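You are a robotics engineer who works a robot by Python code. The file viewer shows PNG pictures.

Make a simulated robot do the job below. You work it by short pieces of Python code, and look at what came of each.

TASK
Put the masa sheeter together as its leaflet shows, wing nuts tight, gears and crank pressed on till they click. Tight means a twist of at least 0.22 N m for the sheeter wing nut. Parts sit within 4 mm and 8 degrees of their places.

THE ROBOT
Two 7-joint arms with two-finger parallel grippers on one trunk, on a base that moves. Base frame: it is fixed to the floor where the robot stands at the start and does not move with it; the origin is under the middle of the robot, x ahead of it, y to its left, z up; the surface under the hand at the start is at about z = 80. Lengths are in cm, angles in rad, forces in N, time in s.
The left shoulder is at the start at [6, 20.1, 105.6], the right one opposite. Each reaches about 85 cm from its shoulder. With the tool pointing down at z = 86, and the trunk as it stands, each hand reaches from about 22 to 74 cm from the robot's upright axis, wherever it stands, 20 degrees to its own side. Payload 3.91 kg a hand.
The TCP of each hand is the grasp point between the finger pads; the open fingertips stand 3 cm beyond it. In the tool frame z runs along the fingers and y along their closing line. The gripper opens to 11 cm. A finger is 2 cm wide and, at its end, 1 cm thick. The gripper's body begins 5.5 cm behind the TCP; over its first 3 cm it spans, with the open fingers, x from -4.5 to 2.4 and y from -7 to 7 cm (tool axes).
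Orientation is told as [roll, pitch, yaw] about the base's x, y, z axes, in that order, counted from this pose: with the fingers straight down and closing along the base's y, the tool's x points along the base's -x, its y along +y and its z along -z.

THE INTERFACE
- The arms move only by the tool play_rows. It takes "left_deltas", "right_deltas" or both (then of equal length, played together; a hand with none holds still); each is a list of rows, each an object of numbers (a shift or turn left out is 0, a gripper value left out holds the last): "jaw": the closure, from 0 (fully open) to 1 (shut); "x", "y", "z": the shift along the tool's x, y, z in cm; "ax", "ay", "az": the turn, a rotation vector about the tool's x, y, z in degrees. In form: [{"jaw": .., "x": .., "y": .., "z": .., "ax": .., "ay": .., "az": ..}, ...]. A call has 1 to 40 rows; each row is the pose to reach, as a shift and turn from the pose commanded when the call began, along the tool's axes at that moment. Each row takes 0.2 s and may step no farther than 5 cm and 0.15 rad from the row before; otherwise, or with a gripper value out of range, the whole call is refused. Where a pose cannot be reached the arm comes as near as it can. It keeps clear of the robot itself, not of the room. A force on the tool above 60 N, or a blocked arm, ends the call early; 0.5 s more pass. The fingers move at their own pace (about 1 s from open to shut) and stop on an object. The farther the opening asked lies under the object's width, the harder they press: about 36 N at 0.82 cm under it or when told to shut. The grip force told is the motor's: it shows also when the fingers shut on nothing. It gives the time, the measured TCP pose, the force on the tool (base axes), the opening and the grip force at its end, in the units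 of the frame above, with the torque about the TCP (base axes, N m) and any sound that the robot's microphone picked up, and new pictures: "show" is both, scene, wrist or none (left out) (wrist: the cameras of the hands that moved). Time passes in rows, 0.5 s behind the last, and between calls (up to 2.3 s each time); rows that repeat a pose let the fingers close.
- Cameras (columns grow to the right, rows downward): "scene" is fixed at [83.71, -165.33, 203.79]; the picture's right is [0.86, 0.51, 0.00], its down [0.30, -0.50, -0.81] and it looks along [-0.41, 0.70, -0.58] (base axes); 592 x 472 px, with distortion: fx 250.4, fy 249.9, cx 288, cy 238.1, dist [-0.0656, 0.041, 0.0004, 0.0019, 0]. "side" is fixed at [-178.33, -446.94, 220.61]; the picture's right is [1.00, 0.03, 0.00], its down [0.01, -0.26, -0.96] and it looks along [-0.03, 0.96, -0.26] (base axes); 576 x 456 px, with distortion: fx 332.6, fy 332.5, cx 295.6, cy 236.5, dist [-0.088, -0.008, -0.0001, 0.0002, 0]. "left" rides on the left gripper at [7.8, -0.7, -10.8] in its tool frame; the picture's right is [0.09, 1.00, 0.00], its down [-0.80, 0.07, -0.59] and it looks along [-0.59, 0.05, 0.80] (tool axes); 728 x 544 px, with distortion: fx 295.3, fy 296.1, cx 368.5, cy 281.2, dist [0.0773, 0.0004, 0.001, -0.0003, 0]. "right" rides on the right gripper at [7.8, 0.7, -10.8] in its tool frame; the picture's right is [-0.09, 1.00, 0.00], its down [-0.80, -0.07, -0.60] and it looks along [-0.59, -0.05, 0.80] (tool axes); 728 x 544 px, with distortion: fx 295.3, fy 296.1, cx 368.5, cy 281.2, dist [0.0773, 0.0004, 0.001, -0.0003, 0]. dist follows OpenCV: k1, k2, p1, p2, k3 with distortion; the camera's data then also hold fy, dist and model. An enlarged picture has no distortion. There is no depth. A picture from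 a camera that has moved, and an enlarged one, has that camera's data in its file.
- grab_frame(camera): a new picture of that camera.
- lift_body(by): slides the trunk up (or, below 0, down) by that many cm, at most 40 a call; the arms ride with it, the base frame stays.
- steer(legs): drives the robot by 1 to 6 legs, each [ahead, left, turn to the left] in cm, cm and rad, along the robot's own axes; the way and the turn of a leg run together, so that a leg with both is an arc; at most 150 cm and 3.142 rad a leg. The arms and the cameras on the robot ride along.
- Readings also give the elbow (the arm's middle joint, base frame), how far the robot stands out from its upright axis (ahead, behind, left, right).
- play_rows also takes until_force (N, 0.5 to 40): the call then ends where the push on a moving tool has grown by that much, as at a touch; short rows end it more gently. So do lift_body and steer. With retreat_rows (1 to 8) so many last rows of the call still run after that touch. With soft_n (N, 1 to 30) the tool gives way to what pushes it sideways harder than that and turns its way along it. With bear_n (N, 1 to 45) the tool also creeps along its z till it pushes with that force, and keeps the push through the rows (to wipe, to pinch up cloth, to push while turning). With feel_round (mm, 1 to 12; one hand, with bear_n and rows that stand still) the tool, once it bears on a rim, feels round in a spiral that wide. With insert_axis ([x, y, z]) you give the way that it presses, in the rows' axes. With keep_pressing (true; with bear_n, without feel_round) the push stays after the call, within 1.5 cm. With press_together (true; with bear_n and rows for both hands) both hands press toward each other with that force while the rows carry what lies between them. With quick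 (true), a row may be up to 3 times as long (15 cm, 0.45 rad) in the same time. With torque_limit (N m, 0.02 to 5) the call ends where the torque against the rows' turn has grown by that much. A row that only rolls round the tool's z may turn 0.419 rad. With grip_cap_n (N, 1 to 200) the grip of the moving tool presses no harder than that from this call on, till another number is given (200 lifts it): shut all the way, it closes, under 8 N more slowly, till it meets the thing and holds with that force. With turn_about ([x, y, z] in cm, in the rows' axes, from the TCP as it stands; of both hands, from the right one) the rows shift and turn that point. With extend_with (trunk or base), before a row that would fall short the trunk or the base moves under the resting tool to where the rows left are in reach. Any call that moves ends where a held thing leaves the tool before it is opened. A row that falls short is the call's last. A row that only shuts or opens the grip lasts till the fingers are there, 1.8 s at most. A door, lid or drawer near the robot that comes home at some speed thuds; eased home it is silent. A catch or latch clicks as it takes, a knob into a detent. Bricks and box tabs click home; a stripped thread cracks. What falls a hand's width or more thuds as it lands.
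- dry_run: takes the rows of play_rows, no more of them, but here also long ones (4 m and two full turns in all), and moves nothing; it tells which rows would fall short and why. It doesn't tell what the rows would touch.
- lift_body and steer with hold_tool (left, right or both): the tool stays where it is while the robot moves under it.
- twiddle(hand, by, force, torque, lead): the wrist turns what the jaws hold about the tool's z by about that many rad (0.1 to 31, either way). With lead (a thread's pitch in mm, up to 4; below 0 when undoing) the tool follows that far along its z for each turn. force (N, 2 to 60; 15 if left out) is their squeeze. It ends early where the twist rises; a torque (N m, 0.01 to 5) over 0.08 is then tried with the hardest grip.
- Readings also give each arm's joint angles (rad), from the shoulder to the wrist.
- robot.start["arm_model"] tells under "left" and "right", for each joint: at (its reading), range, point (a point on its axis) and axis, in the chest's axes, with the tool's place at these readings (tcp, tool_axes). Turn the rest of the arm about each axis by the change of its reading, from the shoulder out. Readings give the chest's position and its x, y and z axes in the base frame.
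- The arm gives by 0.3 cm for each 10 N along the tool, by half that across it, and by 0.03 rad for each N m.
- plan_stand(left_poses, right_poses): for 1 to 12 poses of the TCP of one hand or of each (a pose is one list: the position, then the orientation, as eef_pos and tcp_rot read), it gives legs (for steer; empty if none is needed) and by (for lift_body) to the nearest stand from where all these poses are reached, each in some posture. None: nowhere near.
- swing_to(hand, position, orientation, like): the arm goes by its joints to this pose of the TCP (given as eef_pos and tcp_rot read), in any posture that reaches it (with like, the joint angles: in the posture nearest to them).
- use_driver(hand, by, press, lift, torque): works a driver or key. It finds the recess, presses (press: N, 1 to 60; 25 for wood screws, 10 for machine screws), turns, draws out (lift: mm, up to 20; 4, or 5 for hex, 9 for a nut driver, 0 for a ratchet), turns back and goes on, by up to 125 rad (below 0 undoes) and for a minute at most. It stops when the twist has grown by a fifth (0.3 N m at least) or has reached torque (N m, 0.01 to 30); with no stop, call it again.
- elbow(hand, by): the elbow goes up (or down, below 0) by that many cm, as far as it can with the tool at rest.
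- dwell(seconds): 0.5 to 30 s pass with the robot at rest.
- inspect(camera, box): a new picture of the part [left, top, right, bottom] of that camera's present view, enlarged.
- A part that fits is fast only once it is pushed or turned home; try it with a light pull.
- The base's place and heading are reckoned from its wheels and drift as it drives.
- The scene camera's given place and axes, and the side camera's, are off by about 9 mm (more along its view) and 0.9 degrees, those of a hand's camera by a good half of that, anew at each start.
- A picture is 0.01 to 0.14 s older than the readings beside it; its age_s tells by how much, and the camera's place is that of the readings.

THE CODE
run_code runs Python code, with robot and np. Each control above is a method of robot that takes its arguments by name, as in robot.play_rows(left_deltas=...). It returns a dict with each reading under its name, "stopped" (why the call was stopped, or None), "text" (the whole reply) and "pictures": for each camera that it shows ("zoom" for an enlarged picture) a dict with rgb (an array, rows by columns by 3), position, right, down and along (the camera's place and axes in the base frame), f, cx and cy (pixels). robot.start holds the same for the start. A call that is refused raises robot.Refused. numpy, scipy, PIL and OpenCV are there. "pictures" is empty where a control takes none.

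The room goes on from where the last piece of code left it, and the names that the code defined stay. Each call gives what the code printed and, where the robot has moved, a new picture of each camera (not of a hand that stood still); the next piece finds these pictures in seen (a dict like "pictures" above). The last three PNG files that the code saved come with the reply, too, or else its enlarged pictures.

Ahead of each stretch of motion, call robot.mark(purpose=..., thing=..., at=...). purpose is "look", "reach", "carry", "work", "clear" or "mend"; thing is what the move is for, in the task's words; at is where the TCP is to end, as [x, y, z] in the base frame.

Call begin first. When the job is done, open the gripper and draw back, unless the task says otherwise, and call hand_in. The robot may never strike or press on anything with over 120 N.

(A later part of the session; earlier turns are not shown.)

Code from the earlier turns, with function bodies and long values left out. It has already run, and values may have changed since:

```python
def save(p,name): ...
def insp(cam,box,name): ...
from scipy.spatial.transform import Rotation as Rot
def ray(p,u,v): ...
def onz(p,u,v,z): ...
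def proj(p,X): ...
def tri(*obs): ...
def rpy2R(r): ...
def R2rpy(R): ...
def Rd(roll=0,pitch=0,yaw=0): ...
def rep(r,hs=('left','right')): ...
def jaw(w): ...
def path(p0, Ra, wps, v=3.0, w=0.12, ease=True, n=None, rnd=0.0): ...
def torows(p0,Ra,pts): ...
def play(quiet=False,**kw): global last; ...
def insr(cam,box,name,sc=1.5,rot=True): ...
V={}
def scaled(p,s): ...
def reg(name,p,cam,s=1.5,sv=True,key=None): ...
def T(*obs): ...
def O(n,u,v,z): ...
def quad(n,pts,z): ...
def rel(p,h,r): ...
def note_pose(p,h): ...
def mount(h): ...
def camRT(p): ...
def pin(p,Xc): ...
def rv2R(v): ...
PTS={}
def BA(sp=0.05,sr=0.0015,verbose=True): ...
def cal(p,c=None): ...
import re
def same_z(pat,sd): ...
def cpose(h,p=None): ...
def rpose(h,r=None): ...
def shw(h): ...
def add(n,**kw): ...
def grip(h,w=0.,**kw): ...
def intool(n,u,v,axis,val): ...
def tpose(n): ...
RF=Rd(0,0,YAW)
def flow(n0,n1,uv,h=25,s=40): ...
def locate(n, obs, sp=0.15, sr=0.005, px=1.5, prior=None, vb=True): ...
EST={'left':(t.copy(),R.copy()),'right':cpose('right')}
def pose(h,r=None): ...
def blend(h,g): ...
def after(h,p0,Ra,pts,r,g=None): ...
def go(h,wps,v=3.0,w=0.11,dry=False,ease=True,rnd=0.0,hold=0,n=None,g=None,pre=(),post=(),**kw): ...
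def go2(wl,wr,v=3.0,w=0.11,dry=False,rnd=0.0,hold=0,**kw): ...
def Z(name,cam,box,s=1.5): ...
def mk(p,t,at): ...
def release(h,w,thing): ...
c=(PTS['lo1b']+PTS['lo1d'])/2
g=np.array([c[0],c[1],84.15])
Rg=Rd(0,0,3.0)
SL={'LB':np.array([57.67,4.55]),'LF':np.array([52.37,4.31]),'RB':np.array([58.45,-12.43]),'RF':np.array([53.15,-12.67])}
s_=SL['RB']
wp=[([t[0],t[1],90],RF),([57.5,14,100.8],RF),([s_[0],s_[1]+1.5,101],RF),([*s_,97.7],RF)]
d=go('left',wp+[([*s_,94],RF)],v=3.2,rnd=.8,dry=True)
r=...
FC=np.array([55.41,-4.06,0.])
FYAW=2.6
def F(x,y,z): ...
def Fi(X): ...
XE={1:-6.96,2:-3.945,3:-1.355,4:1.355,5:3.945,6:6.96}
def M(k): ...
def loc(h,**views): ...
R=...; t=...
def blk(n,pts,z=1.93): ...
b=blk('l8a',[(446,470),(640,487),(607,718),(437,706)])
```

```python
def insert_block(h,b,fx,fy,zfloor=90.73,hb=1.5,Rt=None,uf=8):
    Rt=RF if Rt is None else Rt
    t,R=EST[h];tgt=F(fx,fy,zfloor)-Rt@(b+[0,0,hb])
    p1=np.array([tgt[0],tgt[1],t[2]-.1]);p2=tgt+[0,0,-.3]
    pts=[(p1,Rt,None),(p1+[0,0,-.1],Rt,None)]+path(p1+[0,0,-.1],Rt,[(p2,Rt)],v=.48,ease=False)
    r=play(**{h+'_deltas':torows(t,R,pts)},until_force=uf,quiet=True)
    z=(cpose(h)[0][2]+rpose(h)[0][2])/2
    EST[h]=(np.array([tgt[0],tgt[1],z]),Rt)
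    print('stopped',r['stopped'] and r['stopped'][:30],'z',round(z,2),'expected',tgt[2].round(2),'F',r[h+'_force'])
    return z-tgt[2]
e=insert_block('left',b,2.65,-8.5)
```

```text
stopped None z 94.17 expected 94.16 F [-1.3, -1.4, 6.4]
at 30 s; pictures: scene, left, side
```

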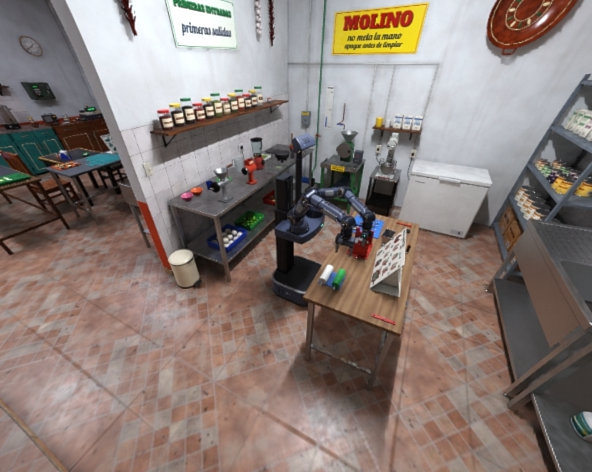

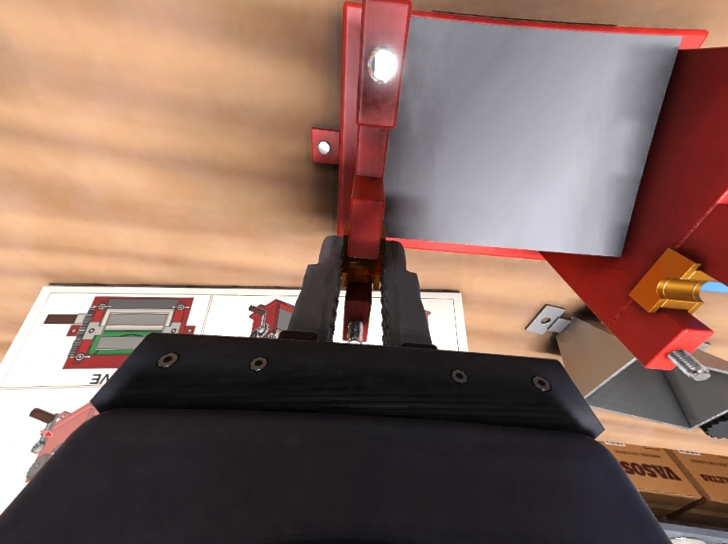

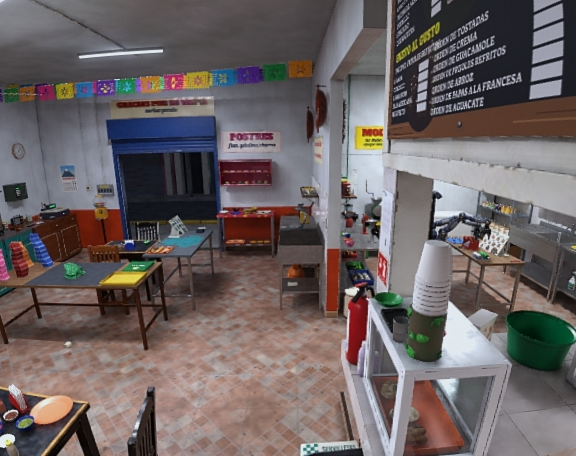

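```python
EST['left']=(EST['left'][0]-[0,0,.27],EST['left'][1])
def insert_block(h,b,fx,fy,zfloor=90.73,hb=1.5,Rt=None,uf=8):
    Rt=RF if Rt is None else Rt
    t,R=EST[h];tgt=F(fx,fy,zfloor)-Rt@(b+[0,0,hb])
    p1=np.array([tgt[0],tgt[1],t[2]-.1]);p2=tgt+[0,0,-.2]
    pts=[(p1,Rt,None),(p1+[0,0,-.1],Rt,None)]+path(p1+[0,0,-.1],Rt,[(p2,Rt)],v=.48,ease=False)
    r=play(**{h+'_deltas':torows(t,R,pts)},until_force=uf,quiet=True)
    z=(cpose(h)[0][2]+rpose(h)[0][2])/2
    EST[h]=(np.array([tgt[0],tgt[1],z if r['stopped'] else p2[2]]),Rt)
    print('stopped',r['stopped'] and r['stopped'][:30],'z',round(z,2),'expected',tgt[2].round(2),'F',r[h+'_force'])
    return z-tgt[2]
def fetch_lower(name,yaw,slot):
    release('left',3.7,'lower bearing block')
    c=np.mean([PTS[name+k] for k in 'ac'],0);g=np.array([c[0],c[1],84.15]);Rg=Rd(0,0,yaw)
    mk('reach','lower bearing block',g);t=EST['left'][0]
    r=go('left',[([t[0],t[1],100.5],RF),([(t[0]+g[0])/2,max(18,g[1]-10),99.5],Rg),([g[0],g[1],90],Rg),(g,Rg)],v=3.4,rnd=.8,quiet=True)
    assert r['stopped'] is None
    r=grip('left',0);assert 1.95<r['left_gripper_width']<2.15
    s_=SL[slot];mk('carry','lower bearing block',[*s_,94.1]);t=EST['left'][0]
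    r=go('left',[([t[0],t[1],90],RF),([s_[0],15,100.8],RF),([s_[0],s_[1]+1.5,101],RF),([*s_,97.7],RF)],v=3.4,rnd=.8)
fetch_lower('lo3',4.2,'RF')
Z('l9a','left',[285,190,445,345]);Z('l9b','left',[300,110,460,270]);Z('l9c','left',[480,100,728,360])
```

```text
t 37.4 stopped: None
  left [55.57 31.87 84.24] rpy [-0.11 -0.11  4.24] F [-0.4, -0.9, 0.4] M [0.02, 0.0, 0.01] w 2.05 g 35.7 q [ 0.14  0.87 -0.14  1.35 -0.3   0.87  0.04]
  | left joints allow a turn about the tool's z of: [3.491, -3.665]
t 42.3 stopped: None
  left [ 53.14 -12.67  97.48] rpy [ 0.17 -0.06  2.86] F [0.8, 0.5, -0.4] M [-0.02, 0.0, -0.03] w 2.05 g 35.5 q [-0.65  1.13 -0.02  0.9  -0.27  1.33  0.78]
  | left joints allow a turn about the tool's z of: [4.014, -2.443]
  est [ 53.16 -12.69  97.61] [ 0.06 -0.01  2.73]
at 42 s; pictures: scene, left, side, l9a.png, l9b.png, l9c.png
```

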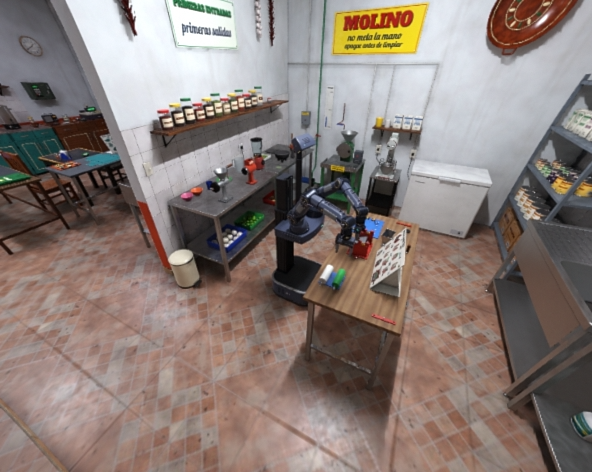

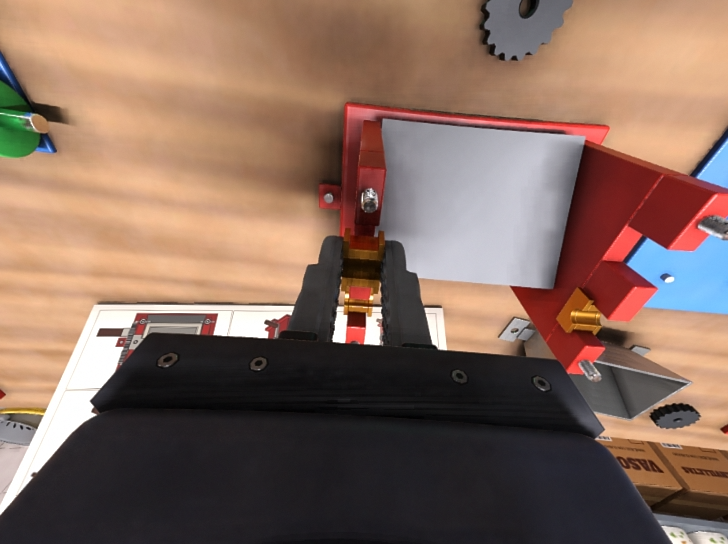

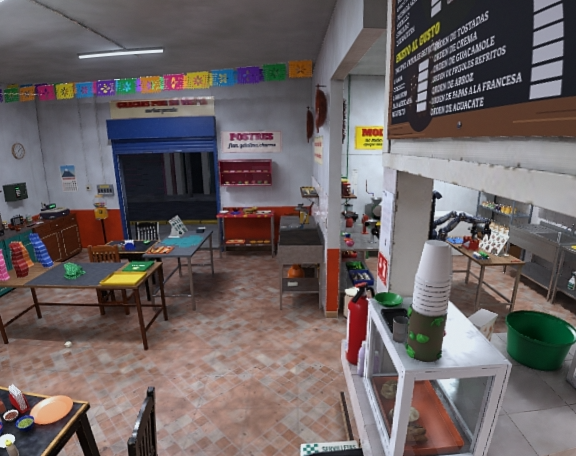

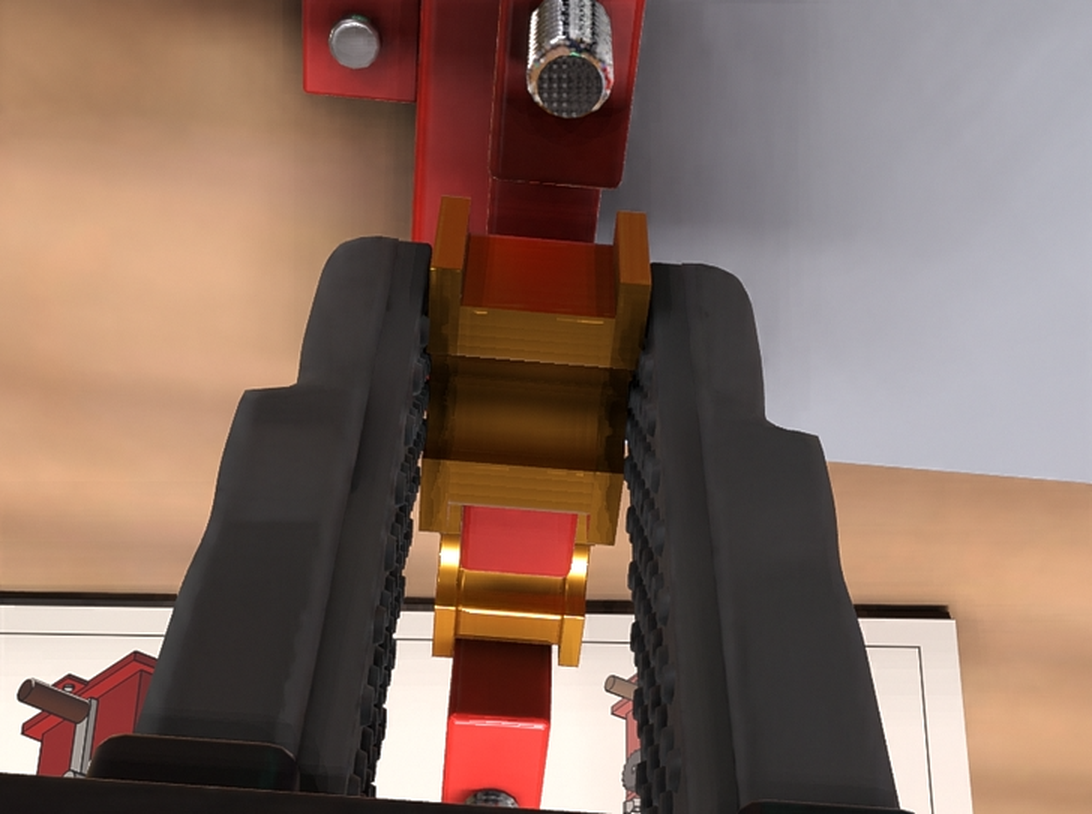

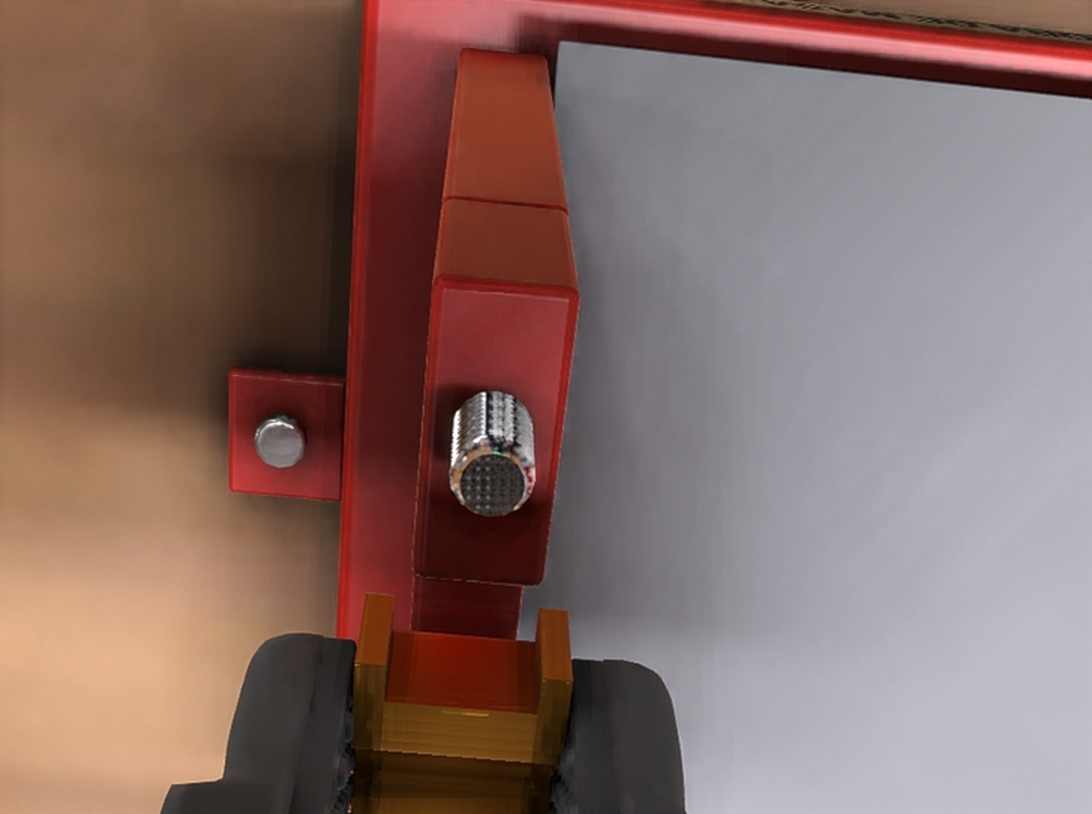

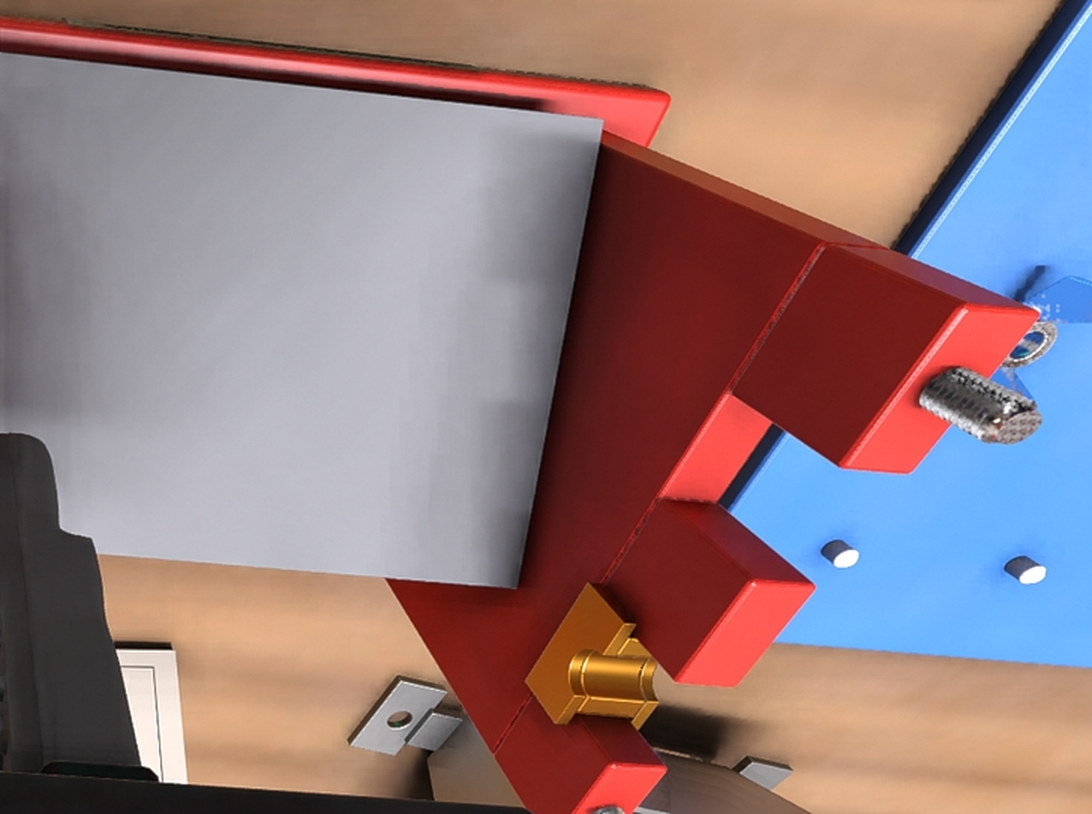

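```python
t,R=loc('left',l9b=dict(Ro1=(436,279),Ri1=(577,290),Ro2=(415,574),Ri2=(542,583),sRF=(493,484)),l9a=dict(Ro4=(461,568),Ri4=(570,575),Ro5=(449,715),Ri5=(549,722)),l9c=dict(Li1=(964,306),Lo1=(1039,310),Li2=(841,466),Lo2=(910,473),Li3=(753,580),Lo3=(814,585),Li4=(677,682),Lo4=(736,686),Li5=(613,764),Lo5=(666,768),sLF=(1015,424)))
pts=[(430,266),(651,284),(614,544),(419,529)]
for z in(1.93,2.0,2.1): b=blk('l9a',pts,z)
b=blk('l9a',pts,2.0);print(Fi(t+R@(b+[0,0,1.5])))
e=insert_block('left',b,-2.65,-8.5)
```

```text
corr [ 0.03 -0.03 -0.01] [ 0.08  0.07 -0.11] res px [ 2.  -0.7 -0.8  2.4  0.7 -0.5 -3.2  1.7 -0.3 -3.7  1.8 -0.8 -2.6  0.4  2.6  0.6 -0.4  0.7 -0.1 -1.5  0.7  2.2 -0.9  0.2 -1.5 -0.5 -0.3  0.3  1.8  0.6 -1.4
 -0.9 -2.1 -0.3 -0.5 -0.5  0.9 -0.5  3.6  0.3] 
 tool [ 53.23 -12.76  97.53] [0.14 0.09 2.74]
 in frame [-2.57 -8.6  97.53]
block in tool [-0.29 -0.    1.93] size 3.181088602385327 2.088401022314554
block in tool [-0.34 -0.    2.  ] size 3.1982286385584784 2.0996535441838526
block in tool [-0.41  0.    2.1 ] size 3.222714404520126 2.1157285754257087
block in tool [-0.34 -0.    2.  ] size 3.1982286385584784 2.0996535441838526
[-2.24 -8.59 94.03]
stopped None z 94.15 expected 94.23 F [0.3, 1.2, 2.1]
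at 45 s; pictures: scene, left, side
```

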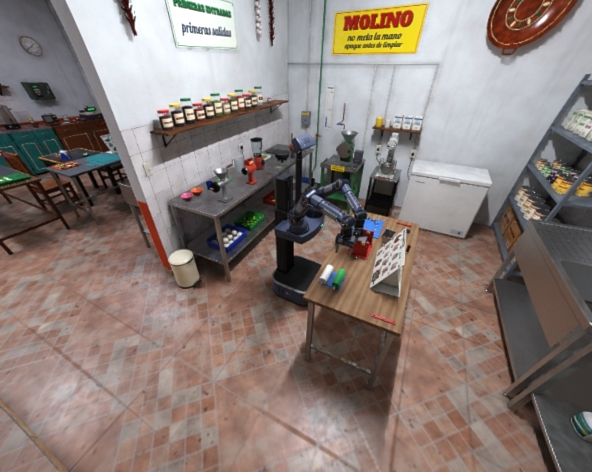

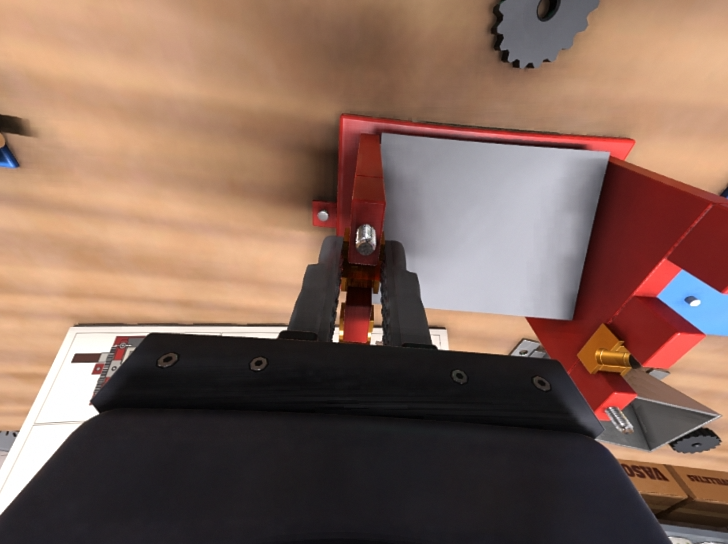

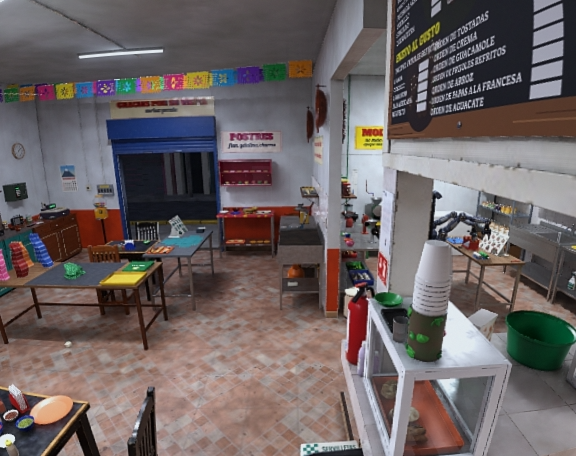

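```python
NB={'left':1,'right':1}
def blend(h,g,gr=None):
    t,R=EST[h];t1,R1=cpose(h);t2,R2=rpose(h)
    if gr is None: NB[h]+=1;gr=max(1/NB[h],.15)
    tm=(t1+t2)/2;rv=(Rot.from_matrix(R.T@R1).as_rotvec()+Rot.from_matrix(R.T@R2).as_rotvec())/2
    if np.linalg.norm(rv)>.015: gr=1.;NB[h]=1
    EST[h]=(t+g*(tm-t),R@rv2R(gr*rv))
def after(h,p0,Ra,pts,r,g=None):
    if r['stopped'] is None and g!=1:
        EST[h]=(pts[-1][0].copy(),pts[-1][1].copy())
        if g is None: g=min(.7,np.linalg.norm(pts[-1][0]-p0)/30)
        if g>0.2: blend(h,g)
    else: blend(h,1.,0.)
ACT={}
def loc(h,**views):
    obs=[(n,M(k) if re.fullmatch(r's[LR][FB]|[LR][io]\d',k) else PTS[k],*uv) for n,d in views.items() for k,uv in d.items()]
    t,R=locate(obs[0][0],obs);EST[h]=(t,EST[h][1]);ACT[h]=R;print(' in frame',Fi(t));return t,R
fetch_lower('lo4',10.9,'LF')
Z('l10a','left',[285,190,445,345]);Z('l10b','left',[300,110,460,270]);Z('l10c','left',[0,100,260,360])
```

```text
t 52.1 stopped: None
  left [53.67 42.6  84.24] rpy [ 0.06  0.29 10.83] F [-0.2, -0.6, 0.5] M [0.01, 0.04, 0.03] w 2.01 g 35.8 q [ 0.32  0.84 -0.18  1.26 -0.23  0.91 -0.11]
  | left joints allow a turn about the tool's z of: [3.316, -3.665]
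t 56.0 stopped: None
  left [52.32  4.24 97.67] rpy [-0.17 -0.46  2.64] F [0.6, -0.3, -0.3] M [-0.01, 0.0, -0.02] w 2.01 g 36.1 q [-0.44  0.78 -0.07  1.38 -0.3   1.13  0.58]
  | left joints allow a turn about the tool's z of: [4.014, -3.316]
  est [52.36  4.3  97.67] [-0.05 -0.14  2.63]
at 56 s; pictures: scene, left, side, l10a.png, l10b.png, l10c.png
```

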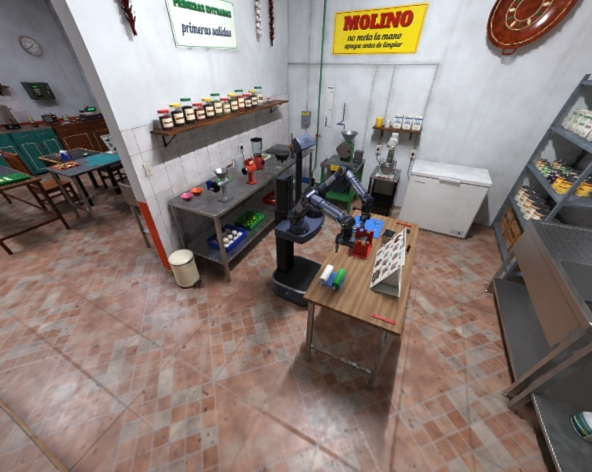

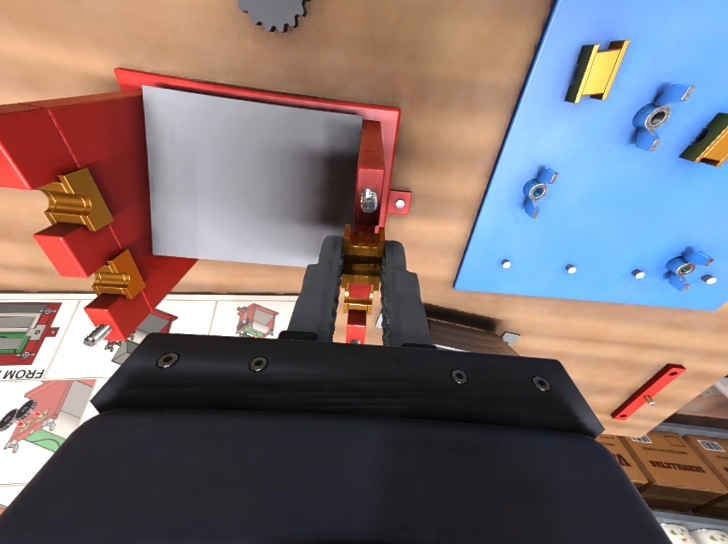

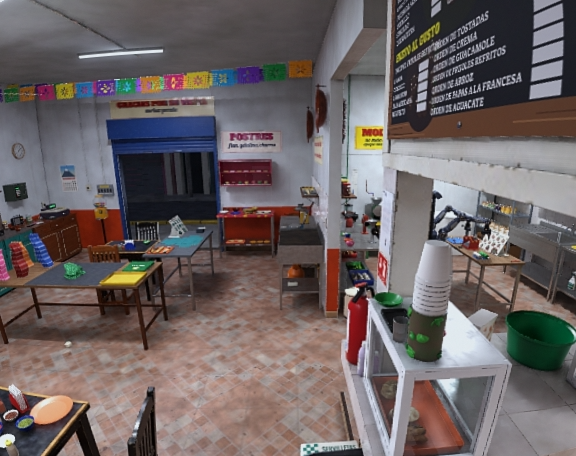

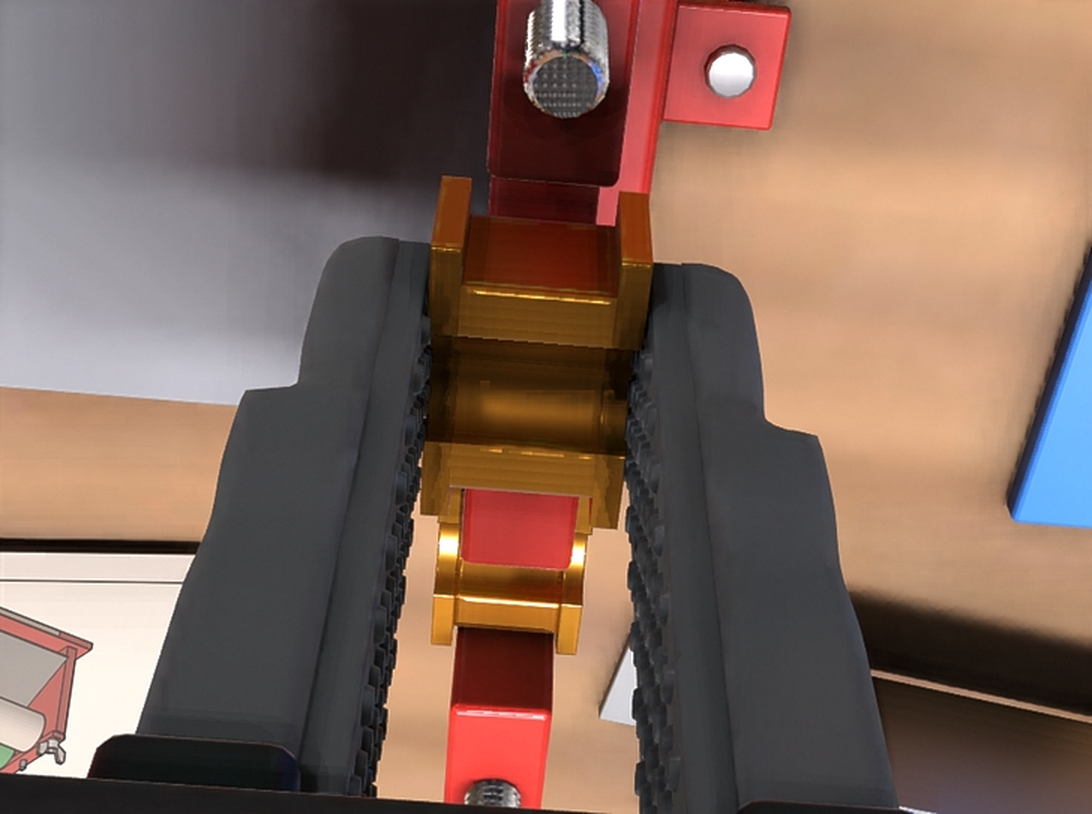

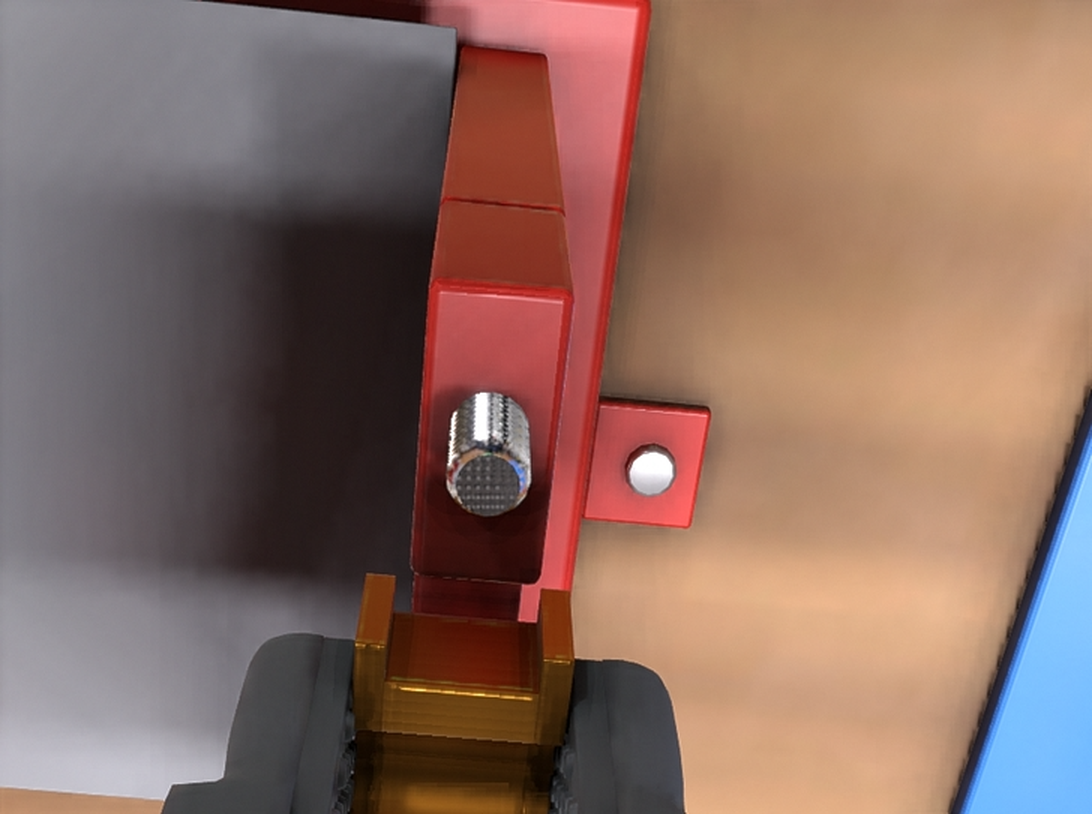

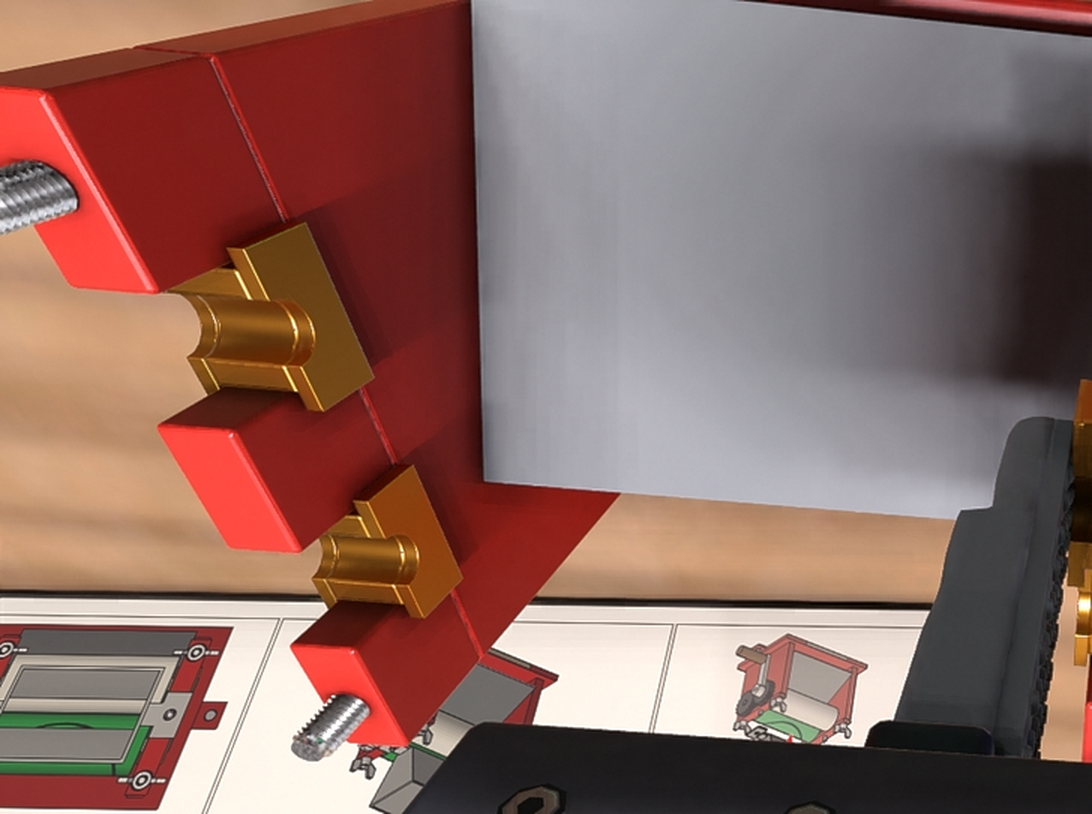

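```python
t,R=loc('left',l10b=dict(Li1=(433,281),Lo1=(571,290),Li2=(414,571),Lo2=(538,581),sLF=(488,483)),l10a=dict(Li4=(463,561),Lo4=(571,568),Li5=(452,706),Lo5=(551,713)),l10c=dict(Ri1=(47,92),Ri2=(156,292),Ro2=(72,285),Ri3=(233,429),Ro3=(160,425),Ri4=(298,552),Ro4=(228,547),Ri5=(354,649),Ro5=(291,645),sRB=(308,747)))
pts=[(431,246),(653,264),(616,528),(420,514)]
b=blk('l10a',pts,2.0);print(Fi(t+R@(b+[0,0,1.5])))
e=insert_block('left',b,-2.65,8.5)
Z('r2a','right',[310,0,520,230]);Z('r2b','right',[330,130,490,250]);Z('r2c','right',[290,280,450,360])
```

```text
corr [-0.01 -0.05  0.07] [-0.09  0.06 -0.23] res px [ 1.6 -1.3  0.4  3.2  0.2  0.1 -2.   1.   0.3 -3.1  0.8 -1.  -3.7  0.1  1.5  0.5 -1.5  0.7 -2.3 -0.4  0.   0.2  1.1 -0.3 -0.1  1.8 -2.2 -0.5  1.8 -0.5  3.4
 -0.9 -0.2 -0.2 -0.2 -0.9  0.7  3.7] 
 tool [52.38  4.26 97.71] [-0.2  -0.3   2.49]
 in frame [-2.65  8.44 97.71]
block in tool [-0.12 -0.    2.  ] size 3.2004657053014114 2.092122266744456
[-2.51  8.43 94.21]
stopped None z 94.21 expected 94.23 F [-0.4, 1.6, 4.2]
at 59 s; pictures: scene, left, side, r2a.png, r2b.png, r2c.png
```

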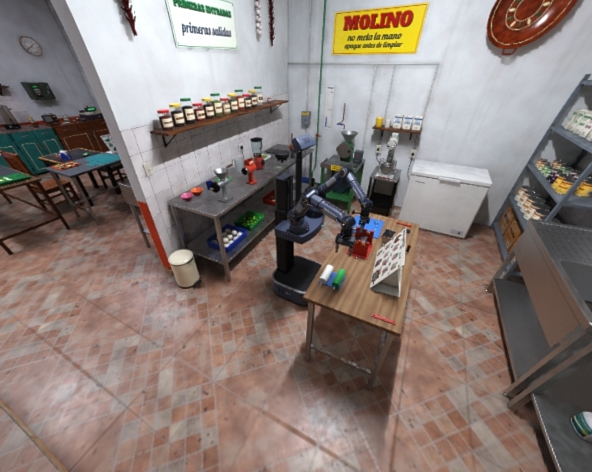

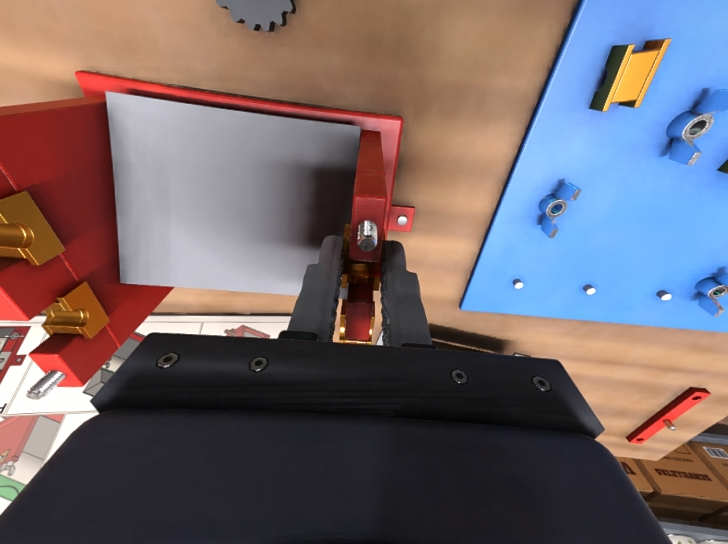

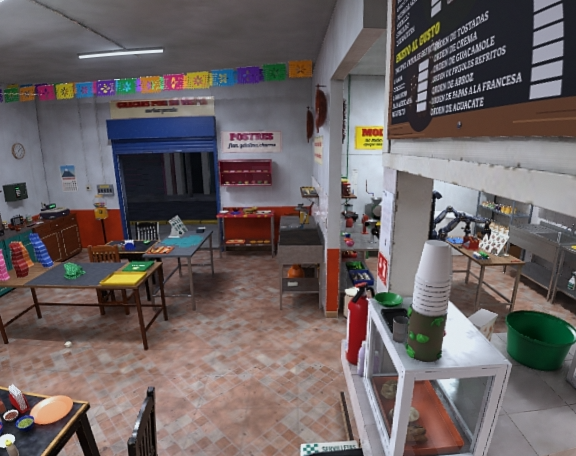

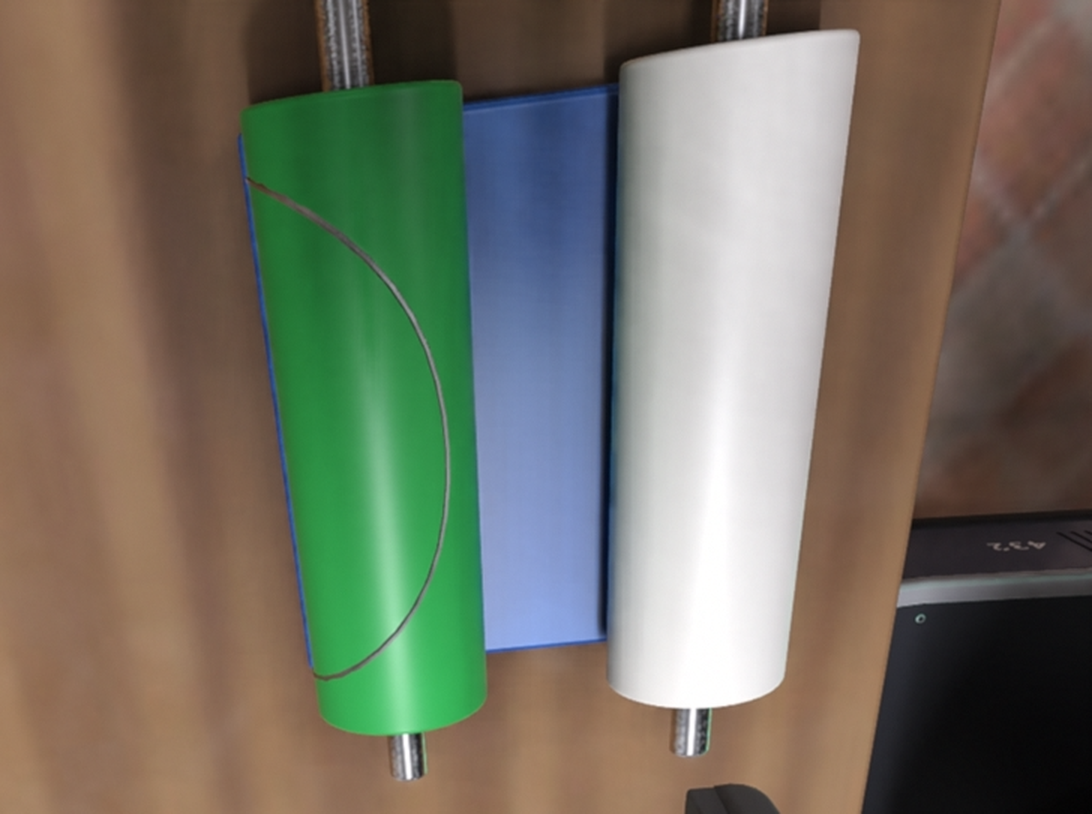

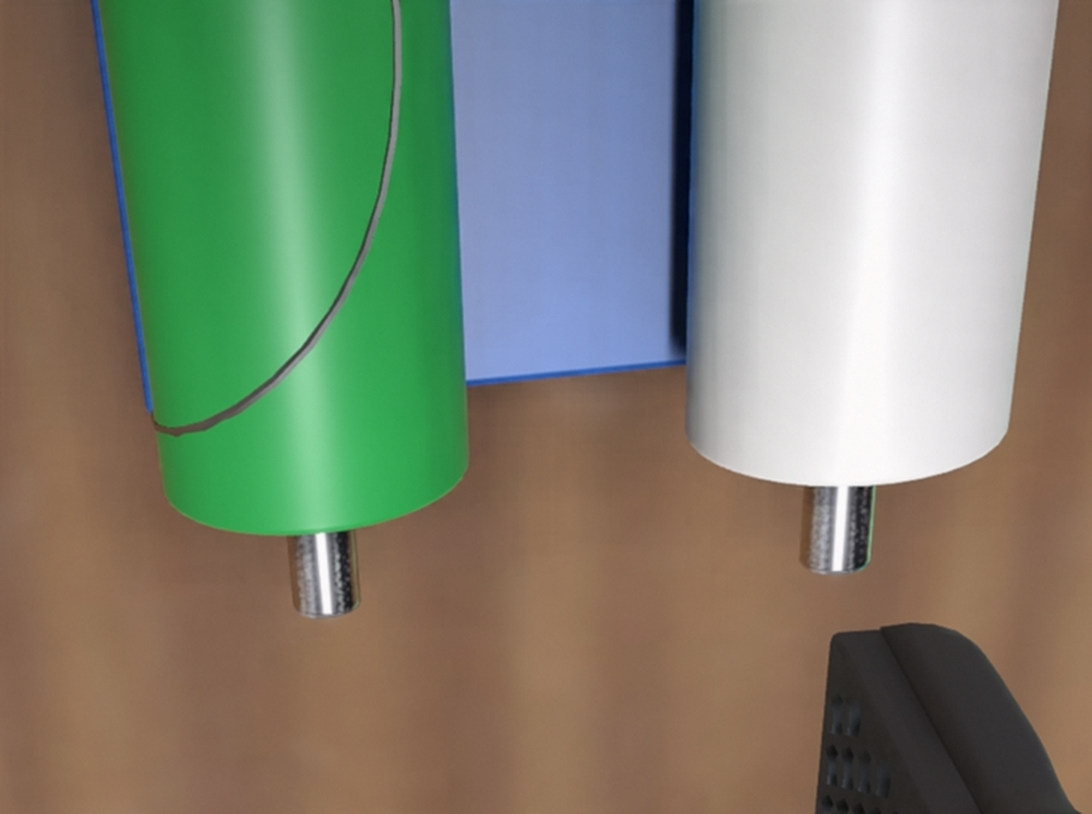

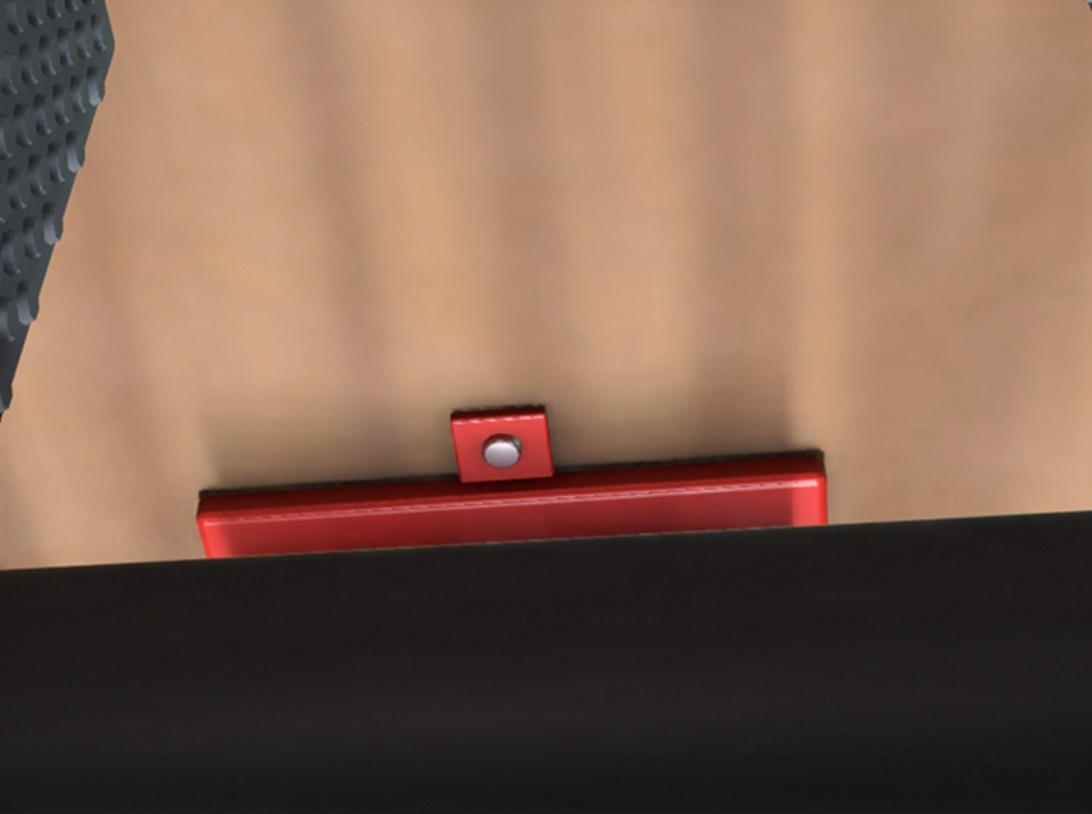

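```python
def crop(n,name,box,s):
    p=V[n];x0,y0,x1,y1=box;q=dict(p);q['rgb']=p['rgb'][y0:y1,x0:x1];q['cx']=p['cx']-x0;q['cy']=p['cy']-y0
    q=scaled(q,s);V[name]=q;save(q,name+'.png');return q
crop('R0','r0roll',[25,150,235,290],5)
Z('r2d','right',[250,215,510,345])
Z('r2e','right',[0,160,260,400])
```

```text
at 59 s; pictures: r0roll.png, r2d.png, r2e.png
```

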